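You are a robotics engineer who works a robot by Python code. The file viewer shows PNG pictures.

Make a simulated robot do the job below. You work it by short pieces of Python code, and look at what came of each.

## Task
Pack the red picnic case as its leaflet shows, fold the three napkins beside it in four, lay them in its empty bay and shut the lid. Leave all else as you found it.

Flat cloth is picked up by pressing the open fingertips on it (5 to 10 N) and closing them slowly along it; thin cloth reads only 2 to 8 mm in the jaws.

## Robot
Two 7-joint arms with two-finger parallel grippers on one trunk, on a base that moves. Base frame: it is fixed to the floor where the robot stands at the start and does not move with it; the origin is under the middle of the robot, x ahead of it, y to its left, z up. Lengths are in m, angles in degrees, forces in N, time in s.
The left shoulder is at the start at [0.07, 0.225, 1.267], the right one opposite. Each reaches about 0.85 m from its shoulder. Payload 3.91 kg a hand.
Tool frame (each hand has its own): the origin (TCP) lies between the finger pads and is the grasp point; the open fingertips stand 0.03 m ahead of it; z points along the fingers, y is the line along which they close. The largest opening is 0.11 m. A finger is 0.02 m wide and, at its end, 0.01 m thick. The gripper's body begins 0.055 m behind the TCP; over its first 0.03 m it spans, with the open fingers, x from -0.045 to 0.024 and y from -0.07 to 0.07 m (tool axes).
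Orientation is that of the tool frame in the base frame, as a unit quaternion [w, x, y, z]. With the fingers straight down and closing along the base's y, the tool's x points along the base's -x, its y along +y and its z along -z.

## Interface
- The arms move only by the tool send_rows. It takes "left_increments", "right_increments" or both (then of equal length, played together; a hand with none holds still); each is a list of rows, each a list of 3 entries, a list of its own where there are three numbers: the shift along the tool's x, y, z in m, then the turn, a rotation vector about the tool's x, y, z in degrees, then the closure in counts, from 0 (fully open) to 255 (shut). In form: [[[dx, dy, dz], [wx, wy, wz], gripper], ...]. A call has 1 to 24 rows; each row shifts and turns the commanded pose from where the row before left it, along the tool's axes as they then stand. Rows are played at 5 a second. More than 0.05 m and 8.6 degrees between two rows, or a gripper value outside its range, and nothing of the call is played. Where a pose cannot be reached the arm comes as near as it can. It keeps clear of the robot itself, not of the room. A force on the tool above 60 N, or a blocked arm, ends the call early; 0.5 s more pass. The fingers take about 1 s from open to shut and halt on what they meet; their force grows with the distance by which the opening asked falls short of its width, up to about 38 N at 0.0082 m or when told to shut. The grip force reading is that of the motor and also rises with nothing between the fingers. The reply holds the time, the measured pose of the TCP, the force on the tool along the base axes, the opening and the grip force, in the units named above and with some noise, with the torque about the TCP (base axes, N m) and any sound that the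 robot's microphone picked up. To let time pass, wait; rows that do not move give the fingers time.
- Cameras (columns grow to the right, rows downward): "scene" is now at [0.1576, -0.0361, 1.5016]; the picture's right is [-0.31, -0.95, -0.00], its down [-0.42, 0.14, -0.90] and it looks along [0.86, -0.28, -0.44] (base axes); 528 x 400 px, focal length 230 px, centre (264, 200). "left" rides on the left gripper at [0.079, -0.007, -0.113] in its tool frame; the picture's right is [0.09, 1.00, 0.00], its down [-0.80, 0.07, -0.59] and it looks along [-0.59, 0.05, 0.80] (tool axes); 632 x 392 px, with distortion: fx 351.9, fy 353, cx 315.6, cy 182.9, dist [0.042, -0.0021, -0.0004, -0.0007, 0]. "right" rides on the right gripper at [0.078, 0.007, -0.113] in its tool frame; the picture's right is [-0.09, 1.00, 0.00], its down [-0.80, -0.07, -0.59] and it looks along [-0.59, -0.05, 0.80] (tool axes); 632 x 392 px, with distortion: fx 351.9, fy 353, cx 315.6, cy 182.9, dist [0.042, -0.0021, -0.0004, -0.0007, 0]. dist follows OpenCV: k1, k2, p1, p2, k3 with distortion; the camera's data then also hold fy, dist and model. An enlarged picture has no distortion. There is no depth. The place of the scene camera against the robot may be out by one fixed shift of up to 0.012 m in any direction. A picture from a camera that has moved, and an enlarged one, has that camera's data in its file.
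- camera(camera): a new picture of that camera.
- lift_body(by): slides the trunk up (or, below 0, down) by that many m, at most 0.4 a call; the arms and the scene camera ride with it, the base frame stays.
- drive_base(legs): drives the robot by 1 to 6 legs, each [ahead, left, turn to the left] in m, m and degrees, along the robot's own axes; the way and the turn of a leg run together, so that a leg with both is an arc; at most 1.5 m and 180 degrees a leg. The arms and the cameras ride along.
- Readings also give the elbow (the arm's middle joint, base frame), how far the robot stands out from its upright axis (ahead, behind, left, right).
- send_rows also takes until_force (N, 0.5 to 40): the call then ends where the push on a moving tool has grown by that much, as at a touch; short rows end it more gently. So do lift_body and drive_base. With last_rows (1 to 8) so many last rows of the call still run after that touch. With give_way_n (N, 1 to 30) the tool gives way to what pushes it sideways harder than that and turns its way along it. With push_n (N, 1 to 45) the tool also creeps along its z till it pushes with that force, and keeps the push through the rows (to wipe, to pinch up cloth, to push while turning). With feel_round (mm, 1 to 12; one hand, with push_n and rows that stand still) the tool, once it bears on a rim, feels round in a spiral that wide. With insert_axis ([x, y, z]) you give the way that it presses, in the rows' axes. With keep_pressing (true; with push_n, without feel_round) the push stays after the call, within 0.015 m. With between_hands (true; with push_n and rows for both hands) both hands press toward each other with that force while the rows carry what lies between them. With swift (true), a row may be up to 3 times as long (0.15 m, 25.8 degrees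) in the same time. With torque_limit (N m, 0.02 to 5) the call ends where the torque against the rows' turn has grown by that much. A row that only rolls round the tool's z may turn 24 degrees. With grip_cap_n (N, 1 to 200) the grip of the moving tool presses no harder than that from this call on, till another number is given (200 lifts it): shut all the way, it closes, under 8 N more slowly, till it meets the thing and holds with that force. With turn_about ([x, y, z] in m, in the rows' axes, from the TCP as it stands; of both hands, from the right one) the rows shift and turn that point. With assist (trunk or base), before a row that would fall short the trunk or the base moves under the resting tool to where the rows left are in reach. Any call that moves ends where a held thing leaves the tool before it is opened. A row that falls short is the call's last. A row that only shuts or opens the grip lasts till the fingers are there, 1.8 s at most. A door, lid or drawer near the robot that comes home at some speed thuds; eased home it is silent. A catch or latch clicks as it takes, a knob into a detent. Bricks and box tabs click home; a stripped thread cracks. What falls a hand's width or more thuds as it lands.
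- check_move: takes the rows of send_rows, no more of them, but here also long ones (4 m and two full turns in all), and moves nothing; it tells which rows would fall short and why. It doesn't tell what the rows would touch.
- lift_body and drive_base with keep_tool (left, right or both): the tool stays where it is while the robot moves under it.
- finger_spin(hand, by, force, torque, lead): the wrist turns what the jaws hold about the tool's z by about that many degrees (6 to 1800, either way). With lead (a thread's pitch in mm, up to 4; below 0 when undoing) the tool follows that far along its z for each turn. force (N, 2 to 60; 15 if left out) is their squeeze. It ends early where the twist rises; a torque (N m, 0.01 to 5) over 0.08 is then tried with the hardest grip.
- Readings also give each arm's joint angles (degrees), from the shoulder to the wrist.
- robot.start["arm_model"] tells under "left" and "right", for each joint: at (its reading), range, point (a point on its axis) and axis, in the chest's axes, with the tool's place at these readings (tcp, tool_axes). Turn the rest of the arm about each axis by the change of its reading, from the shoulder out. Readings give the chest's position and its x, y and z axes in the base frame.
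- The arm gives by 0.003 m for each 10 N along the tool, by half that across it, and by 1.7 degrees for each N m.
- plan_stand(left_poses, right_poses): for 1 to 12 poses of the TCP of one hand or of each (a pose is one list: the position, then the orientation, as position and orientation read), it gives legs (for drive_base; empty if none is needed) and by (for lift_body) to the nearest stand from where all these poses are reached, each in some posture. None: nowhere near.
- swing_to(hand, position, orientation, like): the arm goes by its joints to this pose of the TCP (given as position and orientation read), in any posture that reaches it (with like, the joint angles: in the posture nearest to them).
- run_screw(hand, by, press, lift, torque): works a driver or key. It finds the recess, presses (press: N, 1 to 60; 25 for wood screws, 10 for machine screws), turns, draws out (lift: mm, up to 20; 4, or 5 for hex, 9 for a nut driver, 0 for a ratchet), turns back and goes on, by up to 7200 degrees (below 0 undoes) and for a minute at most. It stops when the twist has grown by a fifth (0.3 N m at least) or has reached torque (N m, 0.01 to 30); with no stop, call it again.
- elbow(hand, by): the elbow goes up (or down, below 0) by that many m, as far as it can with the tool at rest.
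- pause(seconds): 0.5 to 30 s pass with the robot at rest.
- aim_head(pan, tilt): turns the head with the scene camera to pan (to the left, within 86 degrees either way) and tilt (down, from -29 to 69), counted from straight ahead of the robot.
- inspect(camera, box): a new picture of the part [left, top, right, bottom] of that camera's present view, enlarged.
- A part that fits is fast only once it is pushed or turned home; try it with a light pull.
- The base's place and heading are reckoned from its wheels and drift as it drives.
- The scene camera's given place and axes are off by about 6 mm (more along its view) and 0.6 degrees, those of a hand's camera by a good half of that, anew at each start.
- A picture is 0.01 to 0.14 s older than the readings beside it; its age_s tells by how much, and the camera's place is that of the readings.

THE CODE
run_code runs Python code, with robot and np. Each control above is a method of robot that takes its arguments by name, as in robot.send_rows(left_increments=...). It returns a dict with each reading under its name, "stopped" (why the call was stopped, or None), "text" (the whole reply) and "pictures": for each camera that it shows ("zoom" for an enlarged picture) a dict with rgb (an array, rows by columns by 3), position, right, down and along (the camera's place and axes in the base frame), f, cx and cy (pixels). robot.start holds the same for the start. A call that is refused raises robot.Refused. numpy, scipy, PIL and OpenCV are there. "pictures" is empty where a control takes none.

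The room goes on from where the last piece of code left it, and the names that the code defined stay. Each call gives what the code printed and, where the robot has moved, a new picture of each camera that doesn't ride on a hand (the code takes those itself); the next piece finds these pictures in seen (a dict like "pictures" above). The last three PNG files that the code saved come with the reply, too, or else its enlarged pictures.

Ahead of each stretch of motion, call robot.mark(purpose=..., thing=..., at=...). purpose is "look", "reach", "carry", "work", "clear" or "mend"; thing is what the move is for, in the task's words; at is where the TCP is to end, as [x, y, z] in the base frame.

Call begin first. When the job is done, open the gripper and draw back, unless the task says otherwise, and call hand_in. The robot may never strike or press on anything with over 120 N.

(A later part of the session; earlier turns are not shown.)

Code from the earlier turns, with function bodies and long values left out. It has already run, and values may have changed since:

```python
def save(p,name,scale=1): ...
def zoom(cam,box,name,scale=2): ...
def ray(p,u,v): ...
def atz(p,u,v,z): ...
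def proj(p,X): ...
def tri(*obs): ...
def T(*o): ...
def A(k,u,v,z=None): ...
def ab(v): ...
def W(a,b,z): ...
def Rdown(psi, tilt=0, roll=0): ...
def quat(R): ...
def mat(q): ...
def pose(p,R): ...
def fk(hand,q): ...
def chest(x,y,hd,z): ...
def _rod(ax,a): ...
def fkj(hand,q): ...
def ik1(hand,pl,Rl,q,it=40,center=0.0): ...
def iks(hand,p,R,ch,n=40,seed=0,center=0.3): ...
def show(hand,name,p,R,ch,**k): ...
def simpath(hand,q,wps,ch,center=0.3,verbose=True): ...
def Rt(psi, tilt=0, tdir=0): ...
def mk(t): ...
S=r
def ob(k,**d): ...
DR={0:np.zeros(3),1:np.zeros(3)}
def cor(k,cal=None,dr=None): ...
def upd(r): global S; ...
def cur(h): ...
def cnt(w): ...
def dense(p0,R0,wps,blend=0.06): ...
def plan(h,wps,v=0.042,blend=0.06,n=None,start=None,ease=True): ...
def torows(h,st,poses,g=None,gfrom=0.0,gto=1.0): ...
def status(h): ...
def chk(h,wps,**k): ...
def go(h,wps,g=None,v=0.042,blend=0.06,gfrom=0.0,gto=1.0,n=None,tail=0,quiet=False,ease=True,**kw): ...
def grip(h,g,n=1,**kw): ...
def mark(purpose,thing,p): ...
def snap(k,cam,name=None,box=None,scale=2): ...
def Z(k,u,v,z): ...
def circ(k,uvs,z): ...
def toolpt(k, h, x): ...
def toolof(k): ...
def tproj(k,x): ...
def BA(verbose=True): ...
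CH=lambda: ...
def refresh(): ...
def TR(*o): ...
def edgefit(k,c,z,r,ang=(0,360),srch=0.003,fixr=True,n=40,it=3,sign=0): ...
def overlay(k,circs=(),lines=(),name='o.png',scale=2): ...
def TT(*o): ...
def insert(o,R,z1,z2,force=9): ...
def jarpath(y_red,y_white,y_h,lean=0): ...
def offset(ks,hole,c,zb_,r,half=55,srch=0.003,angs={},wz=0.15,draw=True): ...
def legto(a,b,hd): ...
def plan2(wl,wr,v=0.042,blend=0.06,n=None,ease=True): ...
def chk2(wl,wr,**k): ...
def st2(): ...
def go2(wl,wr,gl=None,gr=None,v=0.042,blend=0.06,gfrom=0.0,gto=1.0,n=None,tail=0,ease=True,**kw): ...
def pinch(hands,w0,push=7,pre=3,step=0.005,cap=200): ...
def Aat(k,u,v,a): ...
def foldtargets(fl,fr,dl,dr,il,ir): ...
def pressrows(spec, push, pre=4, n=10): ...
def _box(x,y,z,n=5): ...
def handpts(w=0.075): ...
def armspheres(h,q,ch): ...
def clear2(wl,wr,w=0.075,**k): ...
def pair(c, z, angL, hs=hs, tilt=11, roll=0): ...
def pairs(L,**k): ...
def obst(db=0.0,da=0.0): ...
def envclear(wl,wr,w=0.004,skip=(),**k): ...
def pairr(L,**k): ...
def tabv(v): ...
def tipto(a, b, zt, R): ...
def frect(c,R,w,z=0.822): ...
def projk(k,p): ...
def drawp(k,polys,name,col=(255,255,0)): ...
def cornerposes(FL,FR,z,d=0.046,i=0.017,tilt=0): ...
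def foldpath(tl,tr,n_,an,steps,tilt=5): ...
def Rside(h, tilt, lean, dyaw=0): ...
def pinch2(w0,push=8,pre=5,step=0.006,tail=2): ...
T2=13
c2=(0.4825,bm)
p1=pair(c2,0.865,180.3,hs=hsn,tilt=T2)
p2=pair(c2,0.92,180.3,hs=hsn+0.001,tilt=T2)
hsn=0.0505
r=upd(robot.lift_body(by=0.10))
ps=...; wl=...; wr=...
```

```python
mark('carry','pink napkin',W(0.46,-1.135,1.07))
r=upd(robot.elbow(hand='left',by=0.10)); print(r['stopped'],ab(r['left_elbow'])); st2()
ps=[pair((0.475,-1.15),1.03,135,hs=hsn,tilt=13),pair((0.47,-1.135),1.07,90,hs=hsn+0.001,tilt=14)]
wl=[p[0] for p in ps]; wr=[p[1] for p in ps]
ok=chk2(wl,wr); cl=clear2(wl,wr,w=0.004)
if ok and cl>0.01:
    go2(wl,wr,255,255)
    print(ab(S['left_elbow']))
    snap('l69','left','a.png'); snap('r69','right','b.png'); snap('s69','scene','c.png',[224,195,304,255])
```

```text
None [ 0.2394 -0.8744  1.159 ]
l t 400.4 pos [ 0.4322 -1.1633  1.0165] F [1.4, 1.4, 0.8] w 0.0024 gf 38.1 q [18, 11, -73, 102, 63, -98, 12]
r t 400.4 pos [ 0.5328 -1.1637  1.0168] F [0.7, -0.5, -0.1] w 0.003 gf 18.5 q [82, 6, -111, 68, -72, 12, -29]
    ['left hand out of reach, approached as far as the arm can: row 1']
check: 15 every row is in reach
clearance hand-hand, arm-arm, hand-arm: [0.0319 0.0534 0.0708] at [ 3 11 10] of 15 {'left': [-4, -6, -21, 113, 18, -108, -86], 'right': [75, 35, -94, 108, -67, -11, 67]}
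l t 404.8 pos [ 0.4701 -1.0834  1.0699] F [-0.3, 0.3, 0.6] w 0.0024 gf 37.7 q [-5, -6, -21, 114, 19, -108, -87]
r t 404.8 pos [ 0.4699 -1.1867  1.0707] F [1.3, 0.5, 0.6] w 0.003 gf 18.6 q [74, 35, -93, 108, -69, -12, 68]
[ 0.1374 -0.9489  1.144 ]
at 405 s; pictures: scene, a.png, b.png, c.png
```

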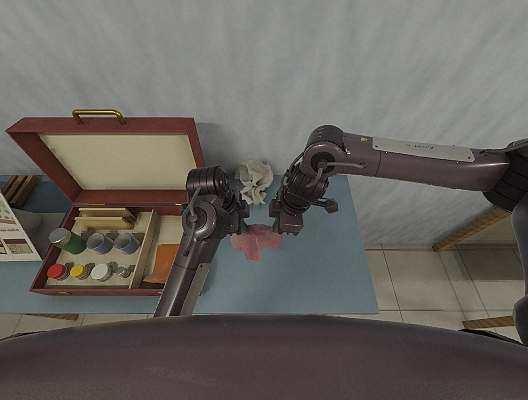

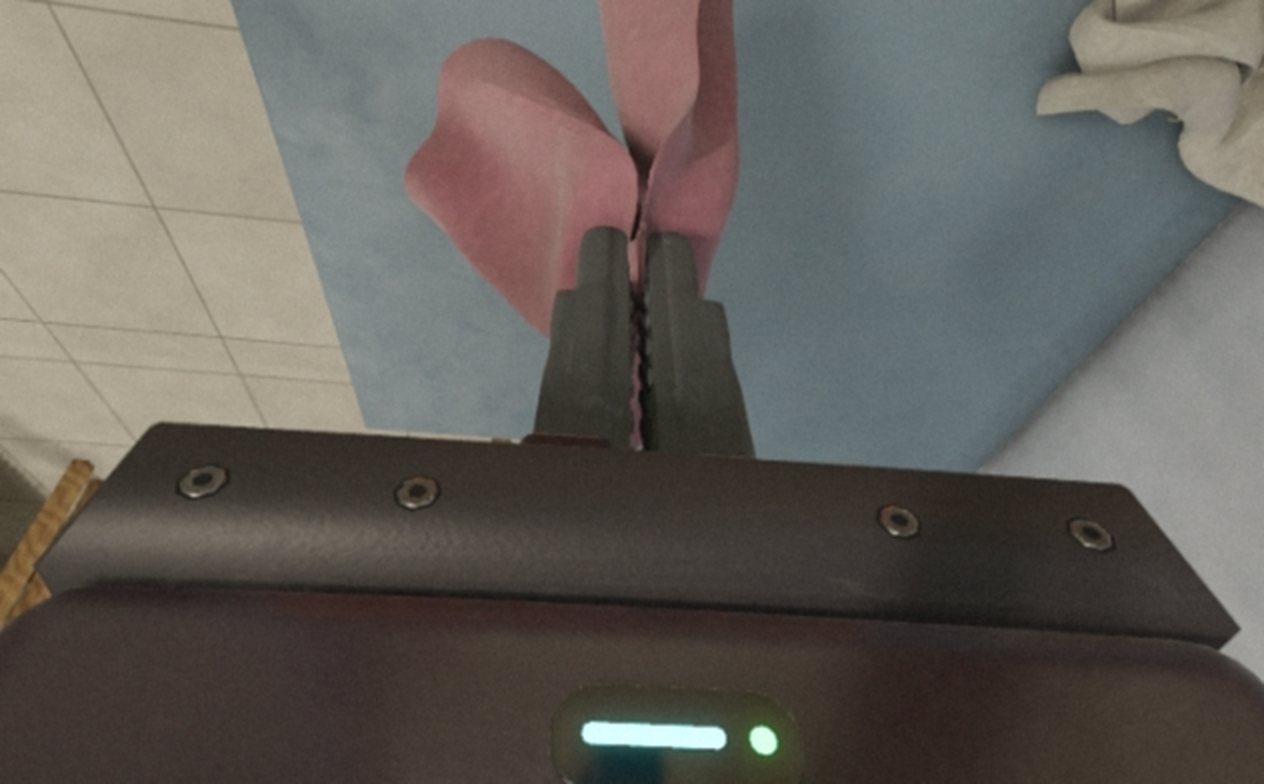

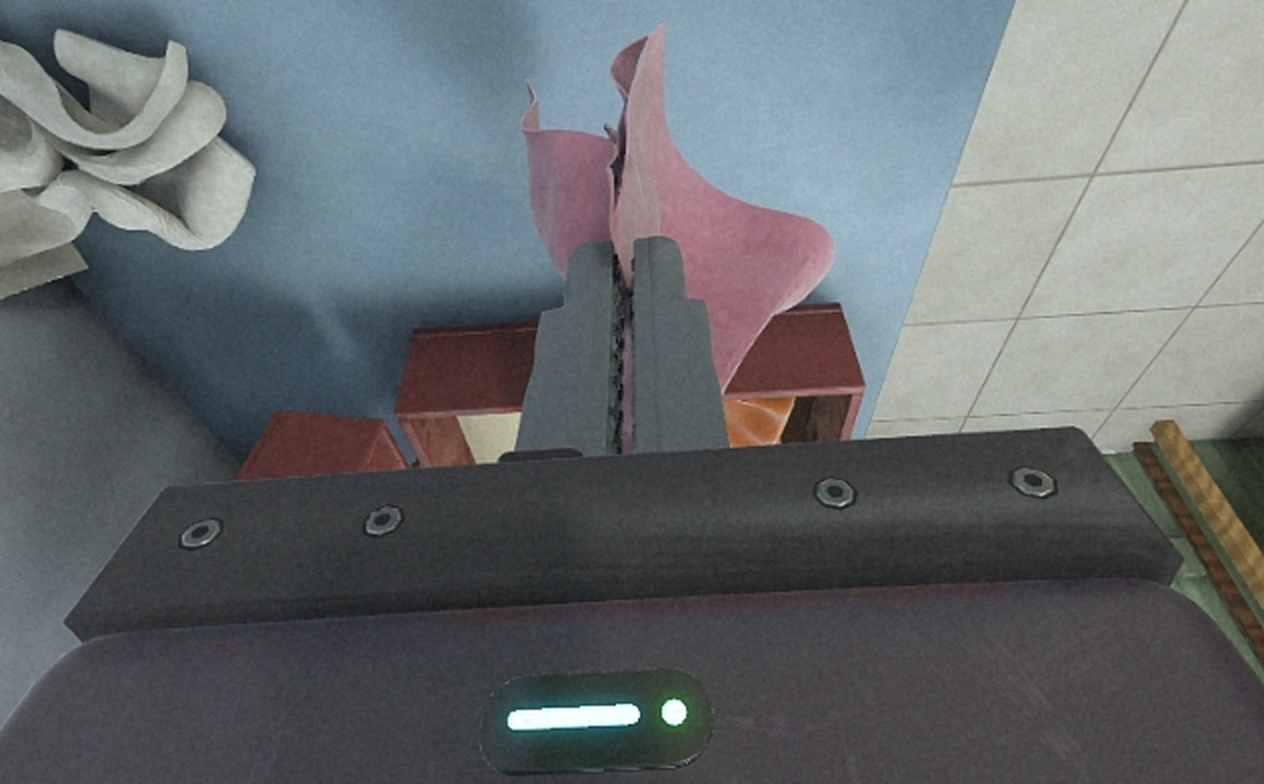

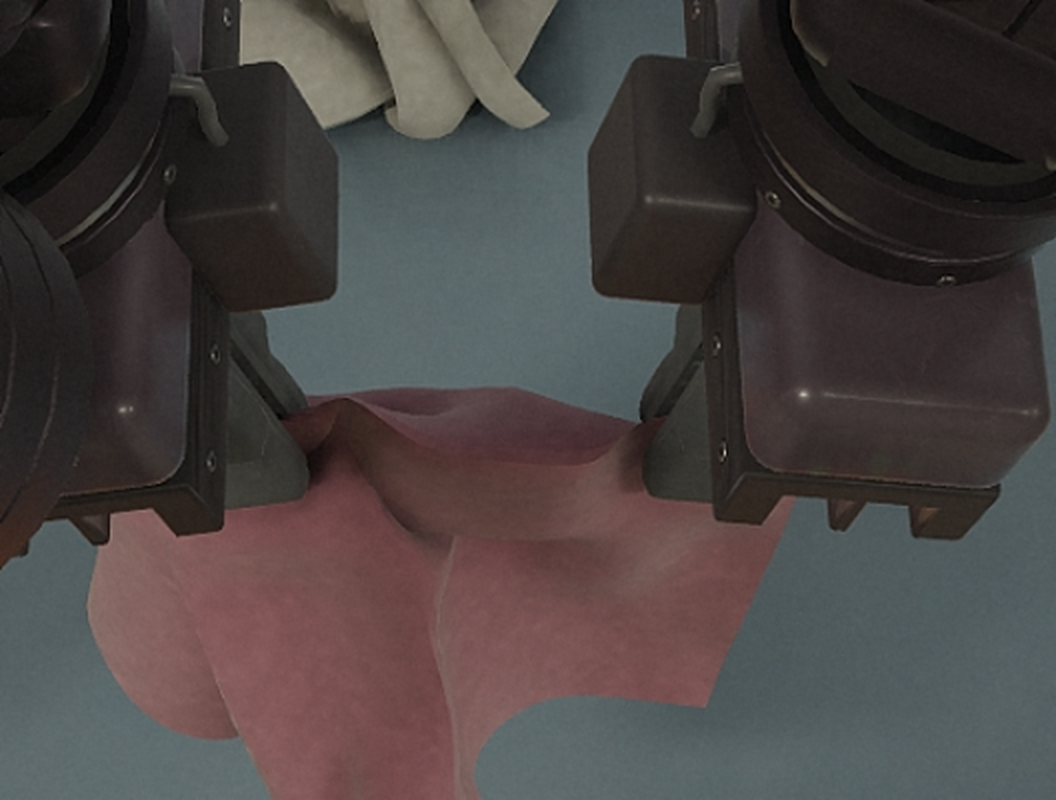

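```python
snap('s69a','scene','a.png',[215,210,305,278]); snap('l69a','left','b.png',[170,0,430,161]); snap('r69a','right','c.png',[210,0,470,161])
print(TR(('l69',405,178),('r69',833,245)))
print([ (j['range']) for j in robot.start['arm_model']['left']['joints']] if 'joints' in robot.start['arm_model']['left'] else robot.start['arm_model']['left'])
```

```text
(array([ 0.3995, -1.1241,  0.9714]), [0.0008, 0.0008])
{'at': [146.28, -9.4, -132.87, 65.33, -73.4, 70.71, 152.4], 'range': [[-66.0, 170.0], [-23.0, 147.0], [-147.0, 147.0], [2.0, 144.0], [-84.0, 84.0], [-115.0, 115.0], [-172.0, 172.0]], 'point': [[0.0659, 0.1574, 0.0001], [0.0659, 0.2274, 0.0], [0.115, 0.2129, 0.074], [0.2394, 0.1644, 0.2373], [0.4397, -0.0392, 0.2312], [0.5027, -0.0066, 0.2068], [0.5031, -0.0067, 0.1518]], 'axis': [[0.0, -1.0, 0.0019], [-0.8336, 0.0011, 0.5524], [-0.545, 0.1618, -0.8227], [0.6723, 0.6706, -0.3135], [-0.2862, -0.1551, -0.9455], [-0.4621, 0.8868, -0.0056], [-0.0071, 0.0027, 1.0]], 'slides': [False, False, False, False, False, False, False], 'tcp': [0.504, -0.0071, 0.0168], 'tool_axes': [[-1.0, 0.0013, -0.0071], [0.0014, 1.0, -0.0026], [0.0071, -0.0027, -1.0]]}
at 405 s; pictures: a.png, b.png, c.png
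```

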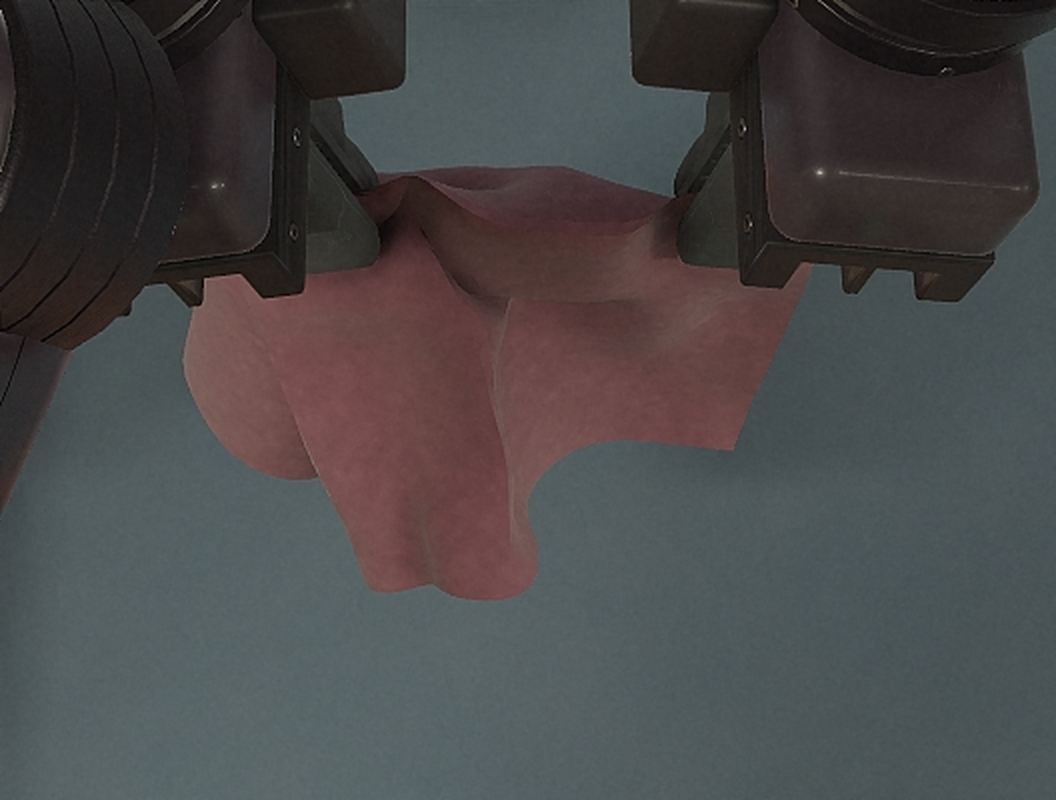

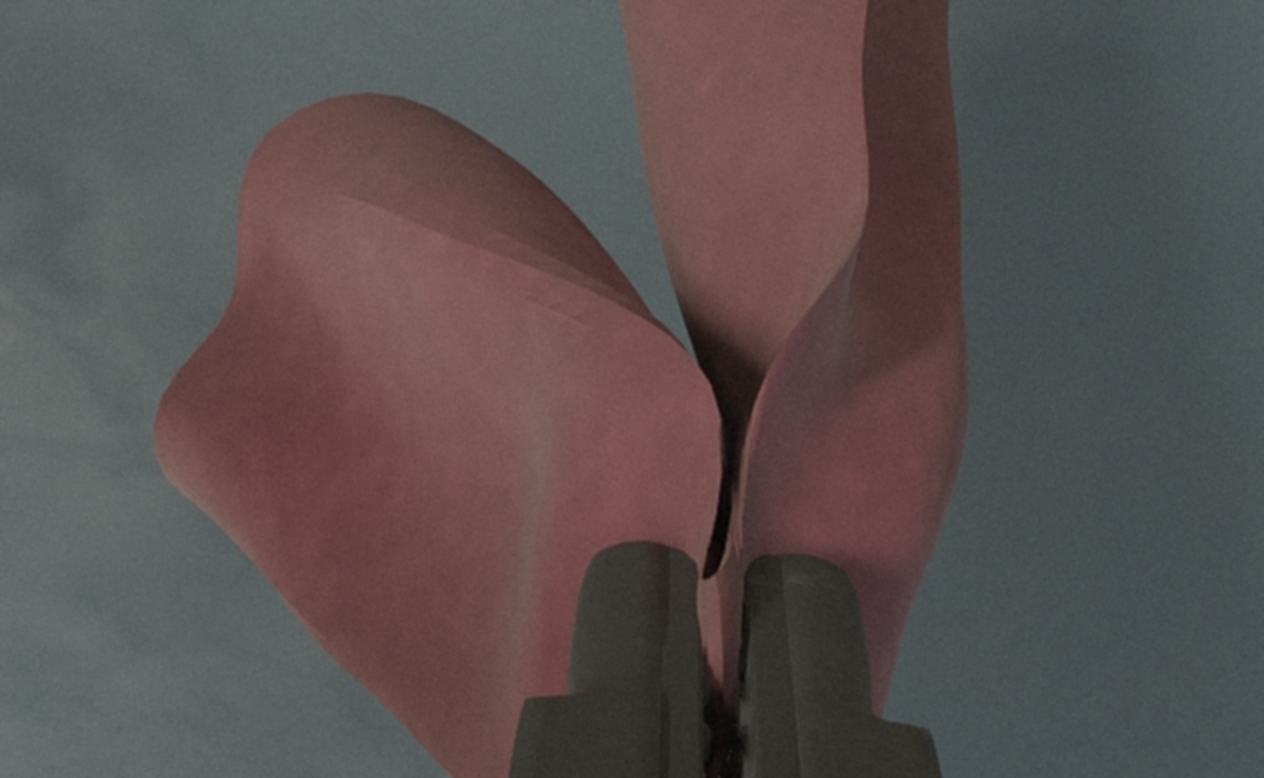

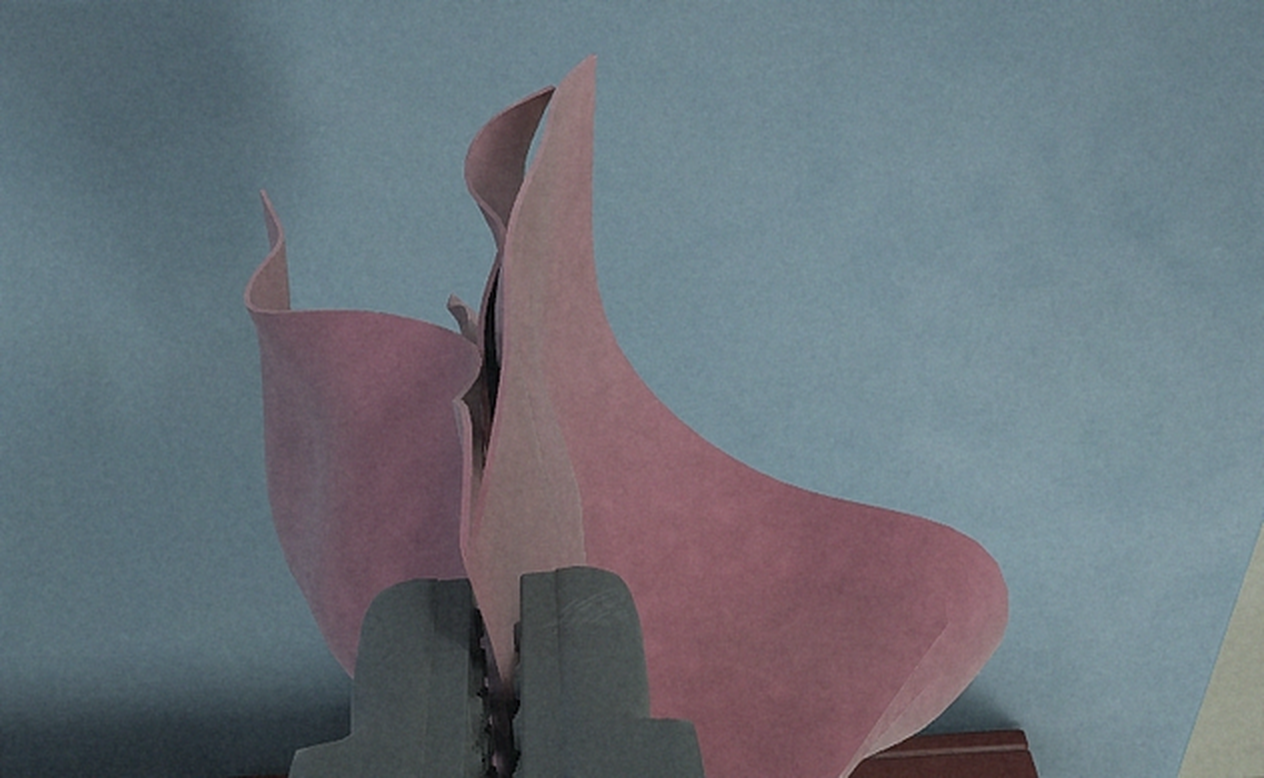

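```python
bc=-1.135
A=[(0.55,bc,1.06,-15),(0.578,bc,1.005,-30),(0.545,bc,0.975,-35),(0.51,bc,0.95,-35),(0.45,bc,0.925,-28),(0.40,bc,0.895,-25)]
B=[(0.41,bc,1.04,8),(0.40,bc,0.985,12),(0.44,bc,0.96,14),(0.49,bc,0.92,14),(0.53,bc,0.885,12)]
for L in (A,B):
    wl,wr=pairr(L,tilt=9,hs=0.0505); chk2(wl,wr); clear2(wl,wr,w=0.004)
print(TR(('l69',495,38),('s69a',290,478)))
print(legto(0.07,-0.835,21.1))
```

```text
check: 11 every row is in reach
clearance hand-hand, arm-arm, hand-arm: [0.0306 0.0249 0.0499] at [10  3  3] of 11 {'left': [-27, 7, -32, 103, 19, -49, -80], 'right': [53, 32, -119, 103, -12, -54, 35]}
check: 8 left hand would fall short: row 6, 7, 8 (row 6: the arm would meet the robot's body; short by 0.031 m and 0.0 degrees; another posture of the arm reaches the last pose; with assist the robot looks for a place from which the rows are in reach)
clearance hand-hand, arm-arm, hand-arm: [0.0306 0.0213 0.0501] at [7 2 2] of 8 {'left': [14, -14, -7, 62, 15, -88, -92], 'right': [62, 7, -106, 48, -60, 7, 43]}
(array([ 0.431 , -1.0751,  0.9752]), [0.0009, 0.0009])
[-0.00680868032407933, 0.29633471790329297, 0.3000000000000007]
at 405 s; pictures: scene
```

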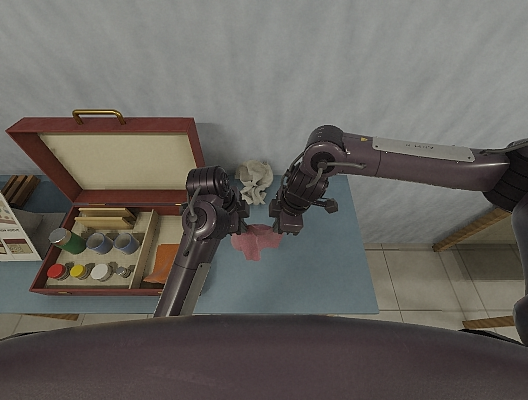

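```python
leg=legto(0.07,-0.835,21.1)
mark('carry','pink napkin',W(0.4,-0.835,0.885))
r=upd(robot.drive_base(legs=[[round(float(leg[0]),4),round(float(leg[1]),4),0]]))
print(r['stopped'],r['robot x, y, heading'],ab(r['chest position']))
REF=5; DR[5]=np.zeros(3)
st2()
snap('l70','left','a.png'); snap('r70','right','b.png'); snap('s70','scene','c.png',[205,190,325,281])
```

```text
None [0.3786, -0.7591, 20.5] [ 0.075  -0.8479  1.4423]
l t 407.5 pos [ 0.4703 -0.7994  1.0704] F [1.1, 0.7, 1.2] w 0.0024 gf 38.1 q [-5, -6, -21, 114, 19, -108, -87]
r t 407.5 pos [ 0.4694 -0.9029  1.0704] F [1.5, -0.7, -0.1] w 0.0029 gf 18.4 q [74, 35, -93, 108, -69, -12, 68]
at 408 s; pictures: scene, a.png, b.png, c.png
```

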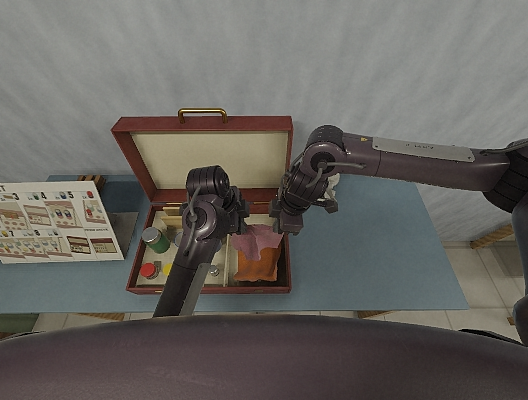

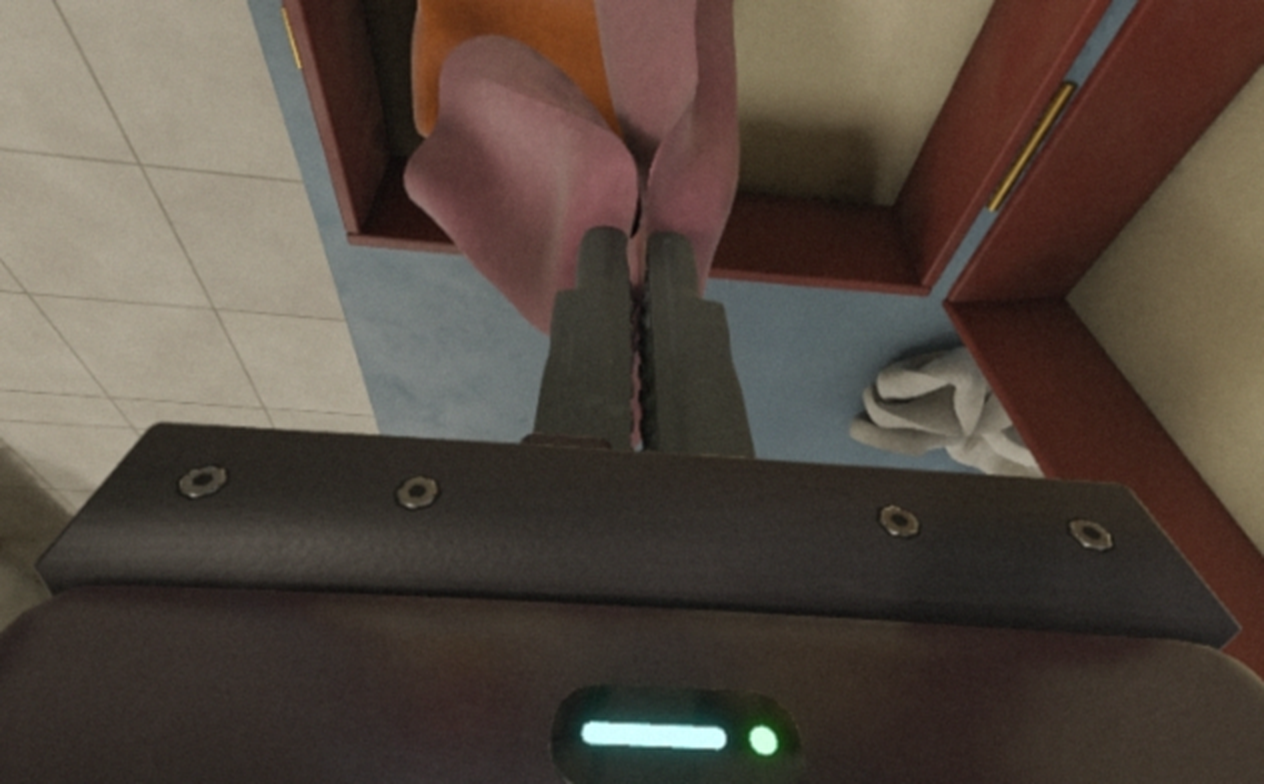

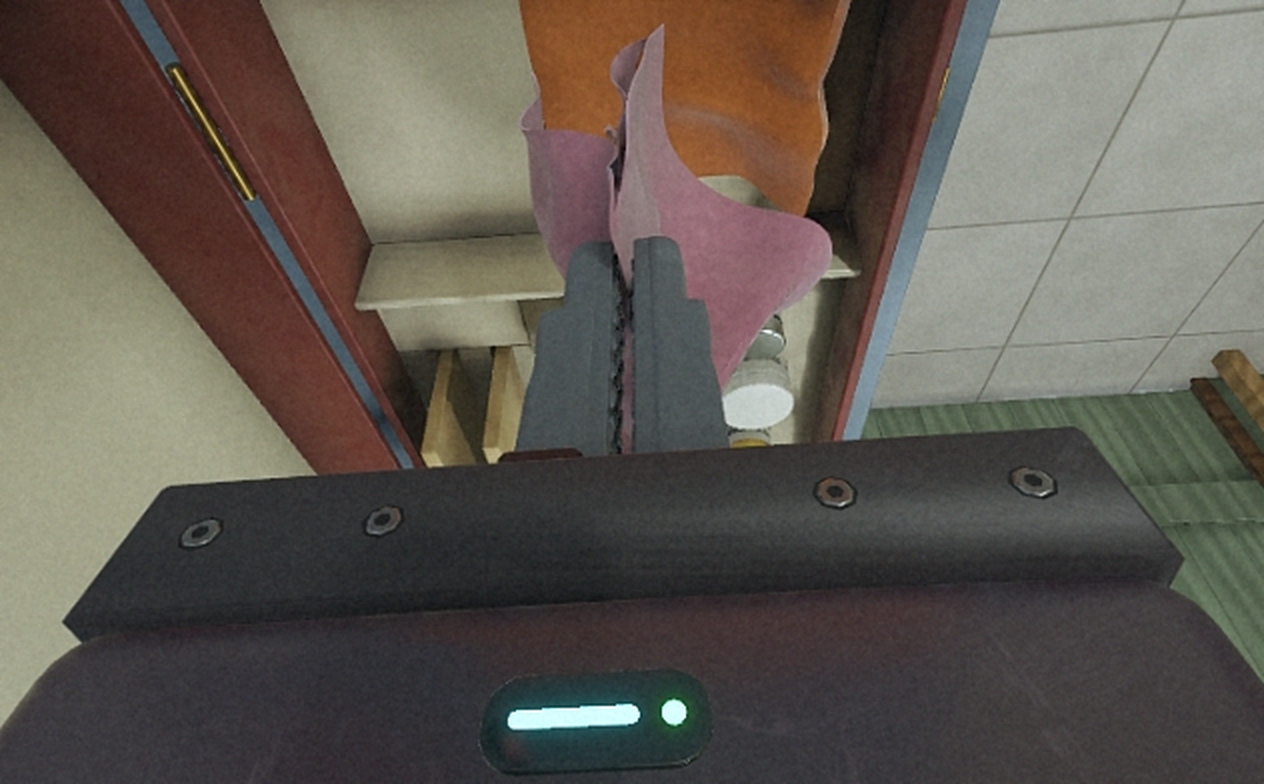

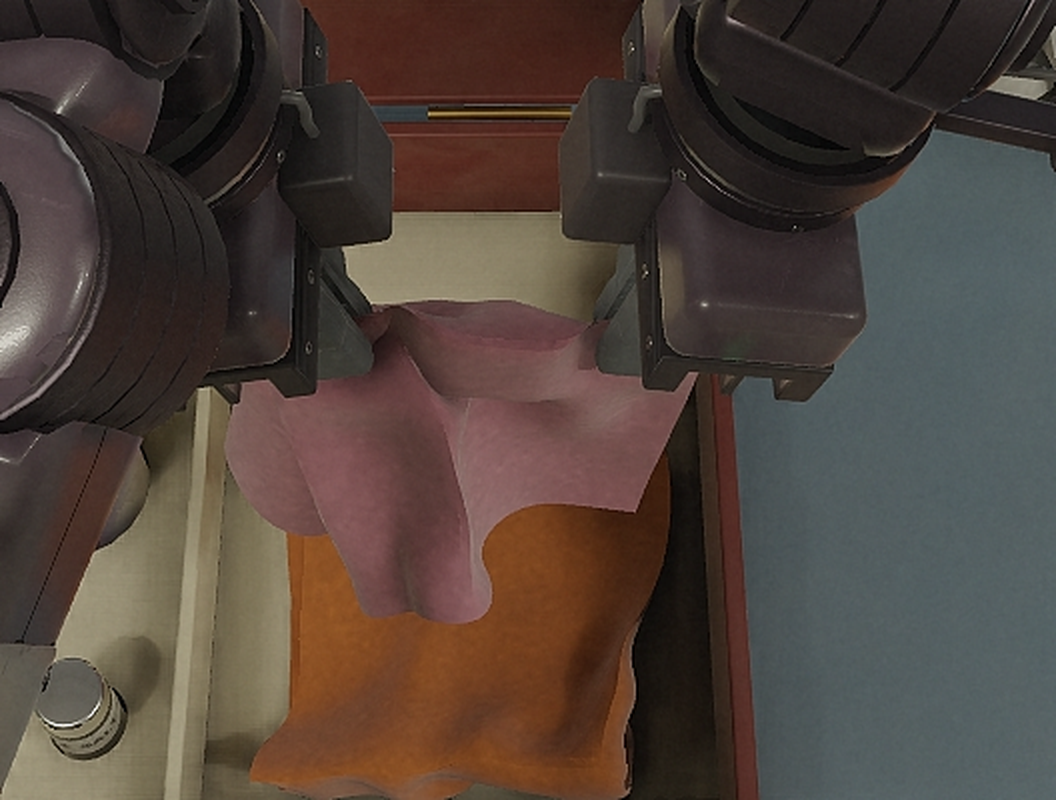

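```python
print('rim FR',Z('l70',349,243,0.893),'rim BR',Z('l70',930,294,0.893),'floor BR',Z('l70',892,207,0.827),'inner FR',Z('l70',360,235,0.893))
print('div floor back',Z('r70',372,244,0.827),'div top back',Z('r70',357,303,0.877),'div top front',Z('r70',858,272,0.877))
print('scene rim right inner',Z('s70',712,400,0.893),Z('s70',735,790,0.893),'outer',Z('s70',731,400,0.893),'div top',Z('s70',207,400,0.877),Z('s70',185,790,0.877),'floor back',Z('s70',470,211,0.827))
print('orange far edge',Z('r70',520,5,0.832),Z('l70',605,80,0.832),'left',Z('s70',290,600,0.832),'right',Z('s70',635,650,0.84))
```

```text
rim FR [ 0.3387 -0.9372  0.893 ] rim BR [ 0.6354 -0.9416  0.893 ] floor BR [ 0.6283 -0.9376  0.827 ] inner FR [ 0.3451 -0.9314  0.893 ]
div floor back [ 0.6347 -0.7421  0.827 ] div top back [ 0.6328 -0.7413  0.877 ] div top front [ 0.354 -0.733  0.877]
scene rim right inner [ 0.5107 -0.9352  0.893 ] [ 0.3649 -0.9319  0.893 ] outer [ 0.5105 -0.9425  0.893 ] div top [ 0.523  -0.7379  0.877 ] [ 0.3738 -0.7384  0.877 ] floor back [ 0.6322 -0.8419  0.827 ]
orange far edge [ 0.5159 -0.8715  0.832 ] [ 0.4589 -0.8737  0.832 ] left [ 0.4563 -0.7684  0.832 ] right [ 0.4303 -0.9033  0.84  ]
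at 408 s; pictures: none, as the robot has not moved
```

```python
bc=-0.838; OBST=obst(db=0.002)
wl,wr=pairr([(0.52,-0.843,1.055,-18),(0.555,bc,1.0,-36)],tilt=10,hs=0.0505)
ok=chk2(wl,wr); cl=clear2(wl,wr,w=0.004); envclear(wl,wr)
if ok:
    go2(wl,wr,255,255,v=0.03)
    snap('l71','left','a.png'); snap('r71','right','b.png'); snap('s71','scene','c.png',[205,180,325,271])
```

```text
check: 7 every row is in reach
clearance hand-hand, arm-arm, hand-arm: [0.0329 0.0313 0.0555] at [6 3 4] of 7 {'left': [-11, -1, -22, 104, 13, -57, -86], 'right': [68, 31, -109, 101, -26, -48, 40]}
near: {}
l t 411.1 pos [ 0.555  -0.784   1.0001] F [0.9, 0.8, 0.9] w 0.0024 gf 38.2 q [-12, -2, -21, 105, 13, -56, -87]
r t 411.1 pos [ 0.5555 -0.8864  1.0004] F [1.2, 0.2, 0.1] w 0.0029 gf 18.1 q [70, 31, -112, 101, -26, -48, 42]
at 412 s; pictures: scene, a.png, b.png, c.png
```

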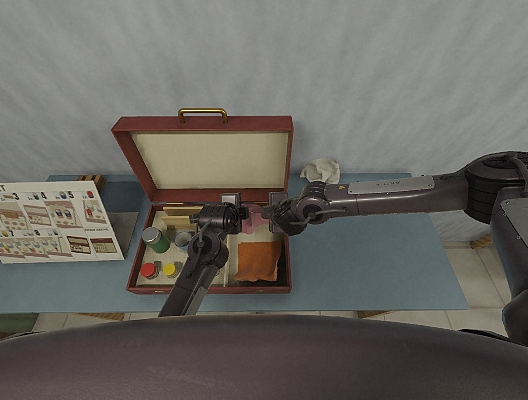

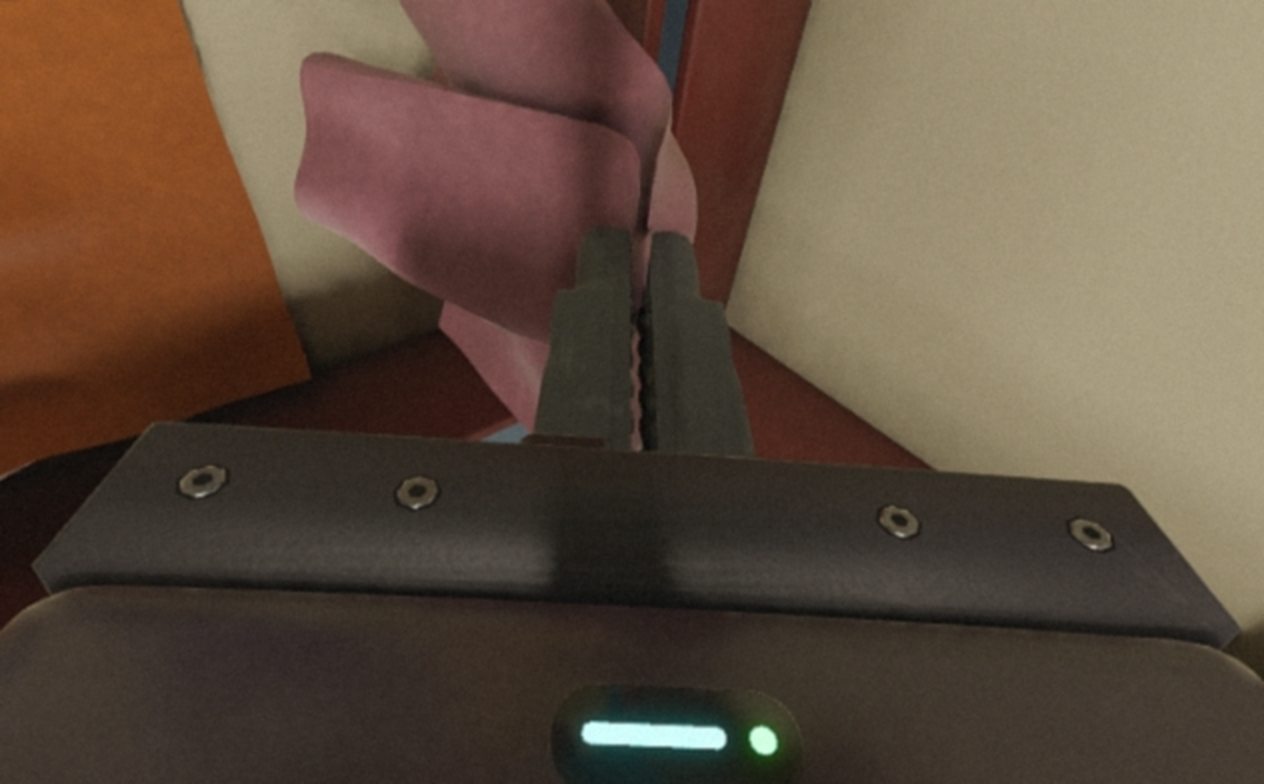

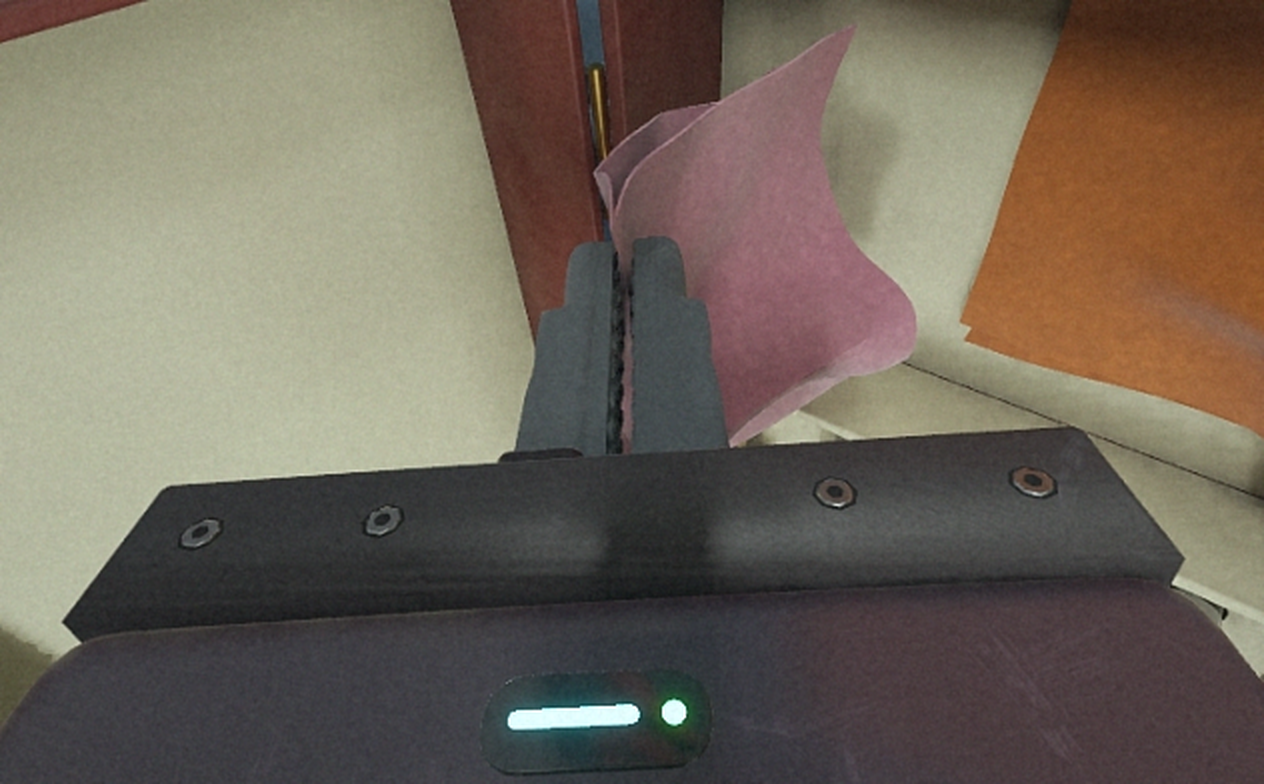

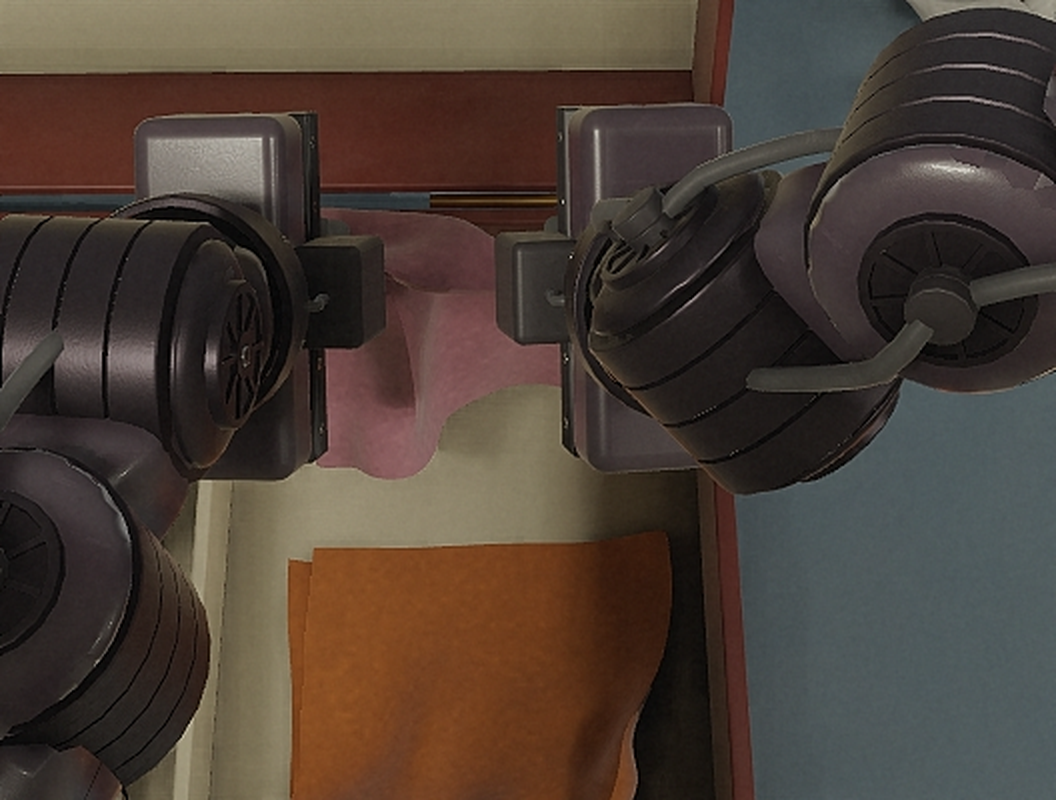

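```python
bc=-0.837
L=[(0.574,bc,0.972,-46),(0.555,bc,0.943,-46),(0.505,bc,0.932,-43),(0.46,bc,0.918,-36)]
wl,wr=pairr(L,tilt=10,hs=0.0505)
ok=chk2(wl,wr); cl=clear2(wl,wr,w=0.004); e=envclear(wl,wr)
if ok and e>0.006:
    go2(wl,wr,255,255,v=0.02,blend=0.02)
    snap('l72','left','a.png'); snap('r72','right','b.png'); snap('s72','scene','c.png',[205,190,325,281])
```

```text
check: 6 every row is in reach
clearance hand-hand, arm-arm, hand-arm: [0.0329 0.0387 0.0556] at [5 0 1] of 6 {'left': [-24, 4, -27, 102, 16, -40, -83], 'right': [59, 29, -124, 101, 2, -55, 27]}
near: {}
l t 415.4 pos [ 0.4602 -0.787   0.9181] F [2.5, 2.0, 0.2] w 0.0024 gf 37.9 q [-26, 1, -24, 103, 16, -40, -87]
r t 415.4 pos [ 0.4594 -0.8875  0.9176] F [0.7, -0.1, 0.7] w 0.0029 gf 18.1 q [62, 26, -128, 101, 0, -56, 33]
at 415 s; pictures: scene, a.png, b.png, c.png
```

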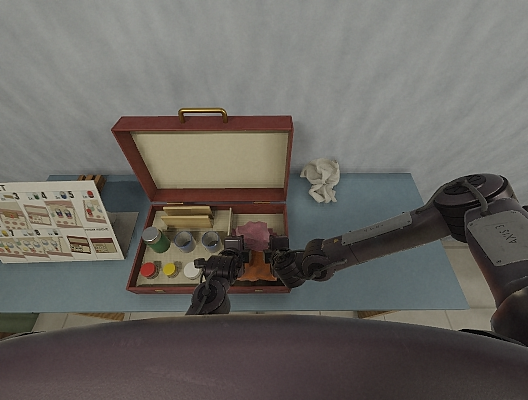

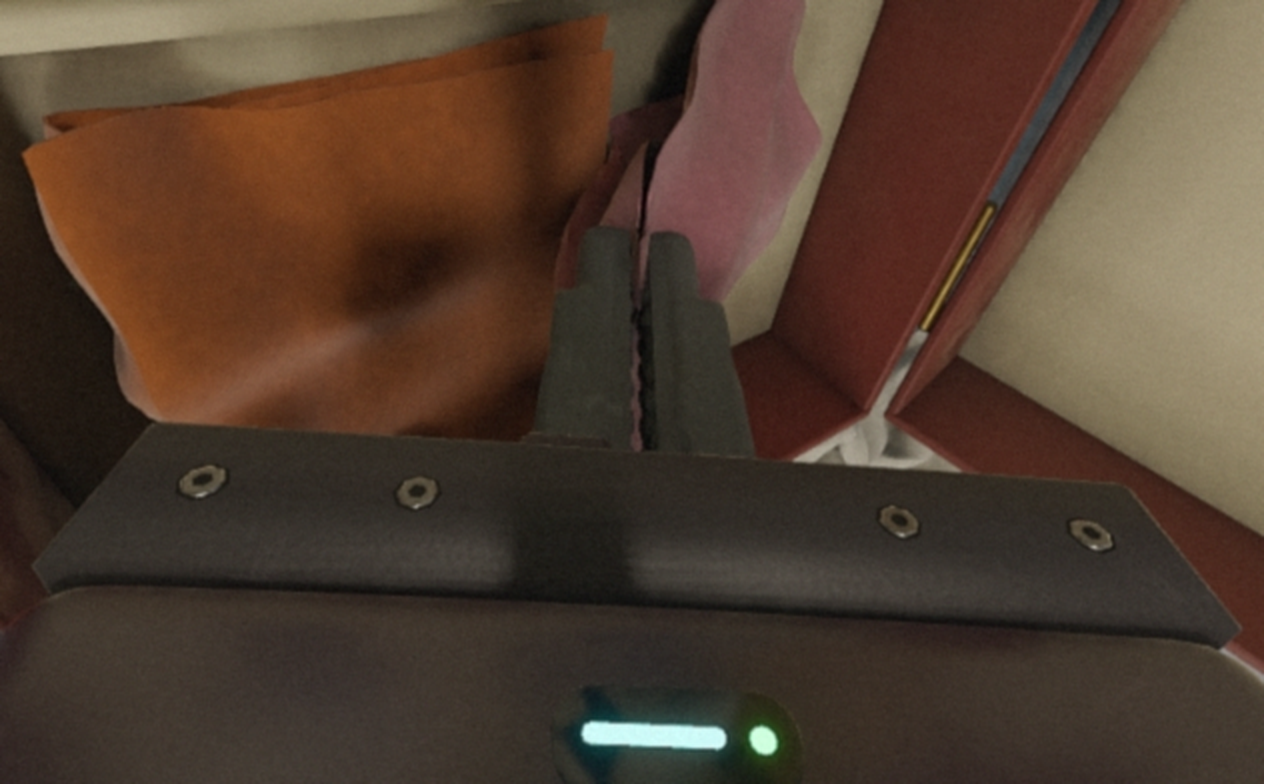

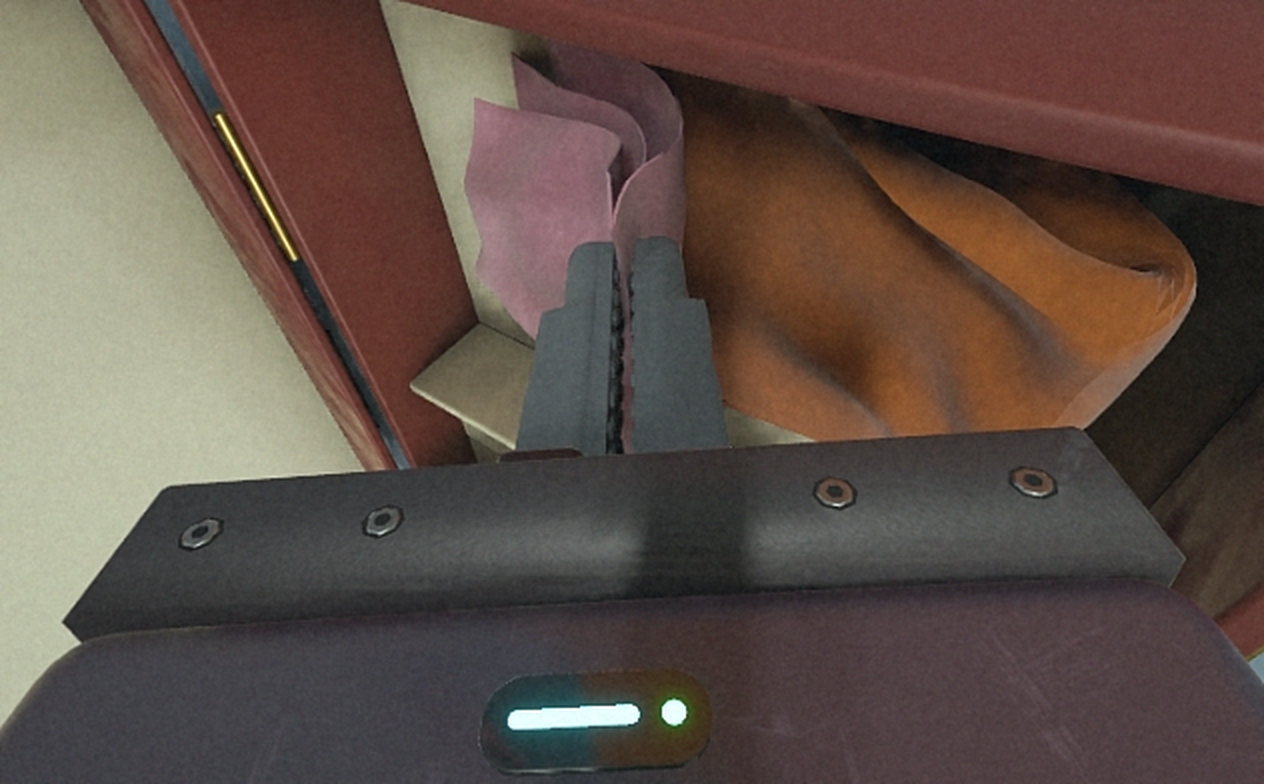

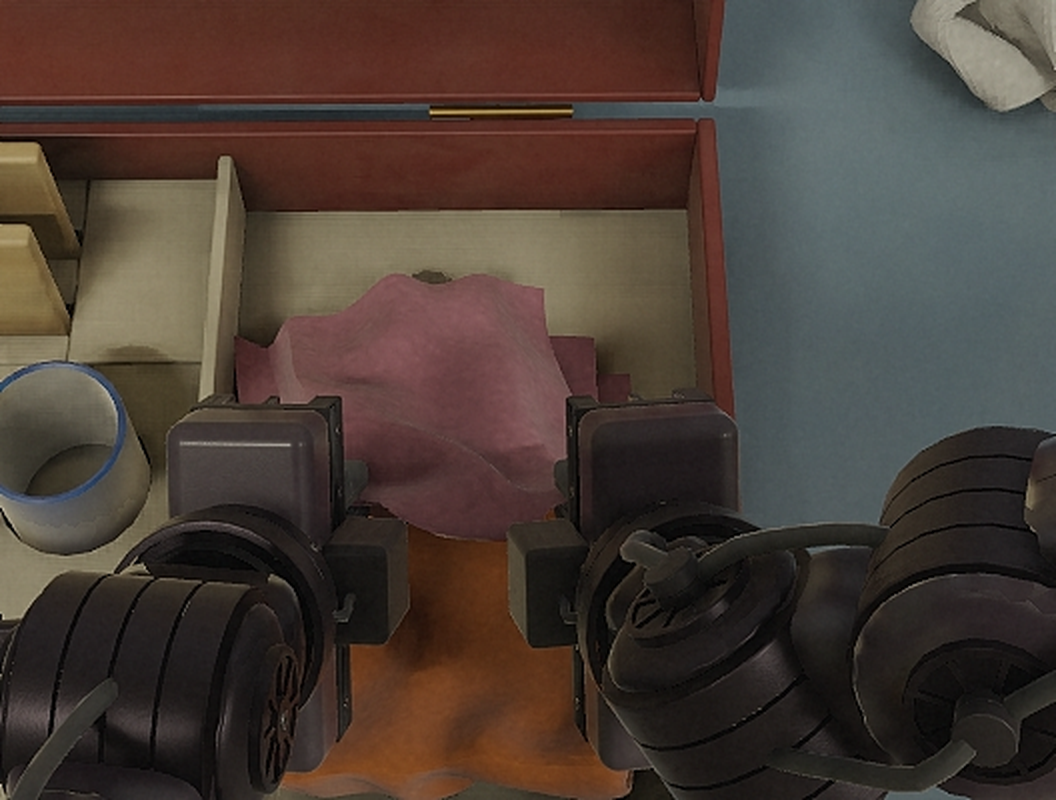

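```python
snap('l72a','left','a.png',[250,0,450,124]); snap('r72a','right','b.png',[200,10,400,134]); snap('s72a','scene','c.png',[226,212,286,257])
print(TR(('r72',475,99),('s72',544,290)),TR(('r72',512,54),('s72',595,338)),Z('s72',630,375,0.83),TR(('l72',821,135),('s72',392,274)))
```

```text
(array([ 0.5912, -0.8737,  0.8298]), [0.0012, 0.0012]) (array([ 0.5672, -0.8944,  0.8304]), [0.0008, 0.0008]) [ 0.5492 -0.9079  0.83  ] (array([ 0.5899, -0.8079,  0.8497]), [0.0004, 0.0004])
at 415 s; pictures: a.png, b.png, c.png
```

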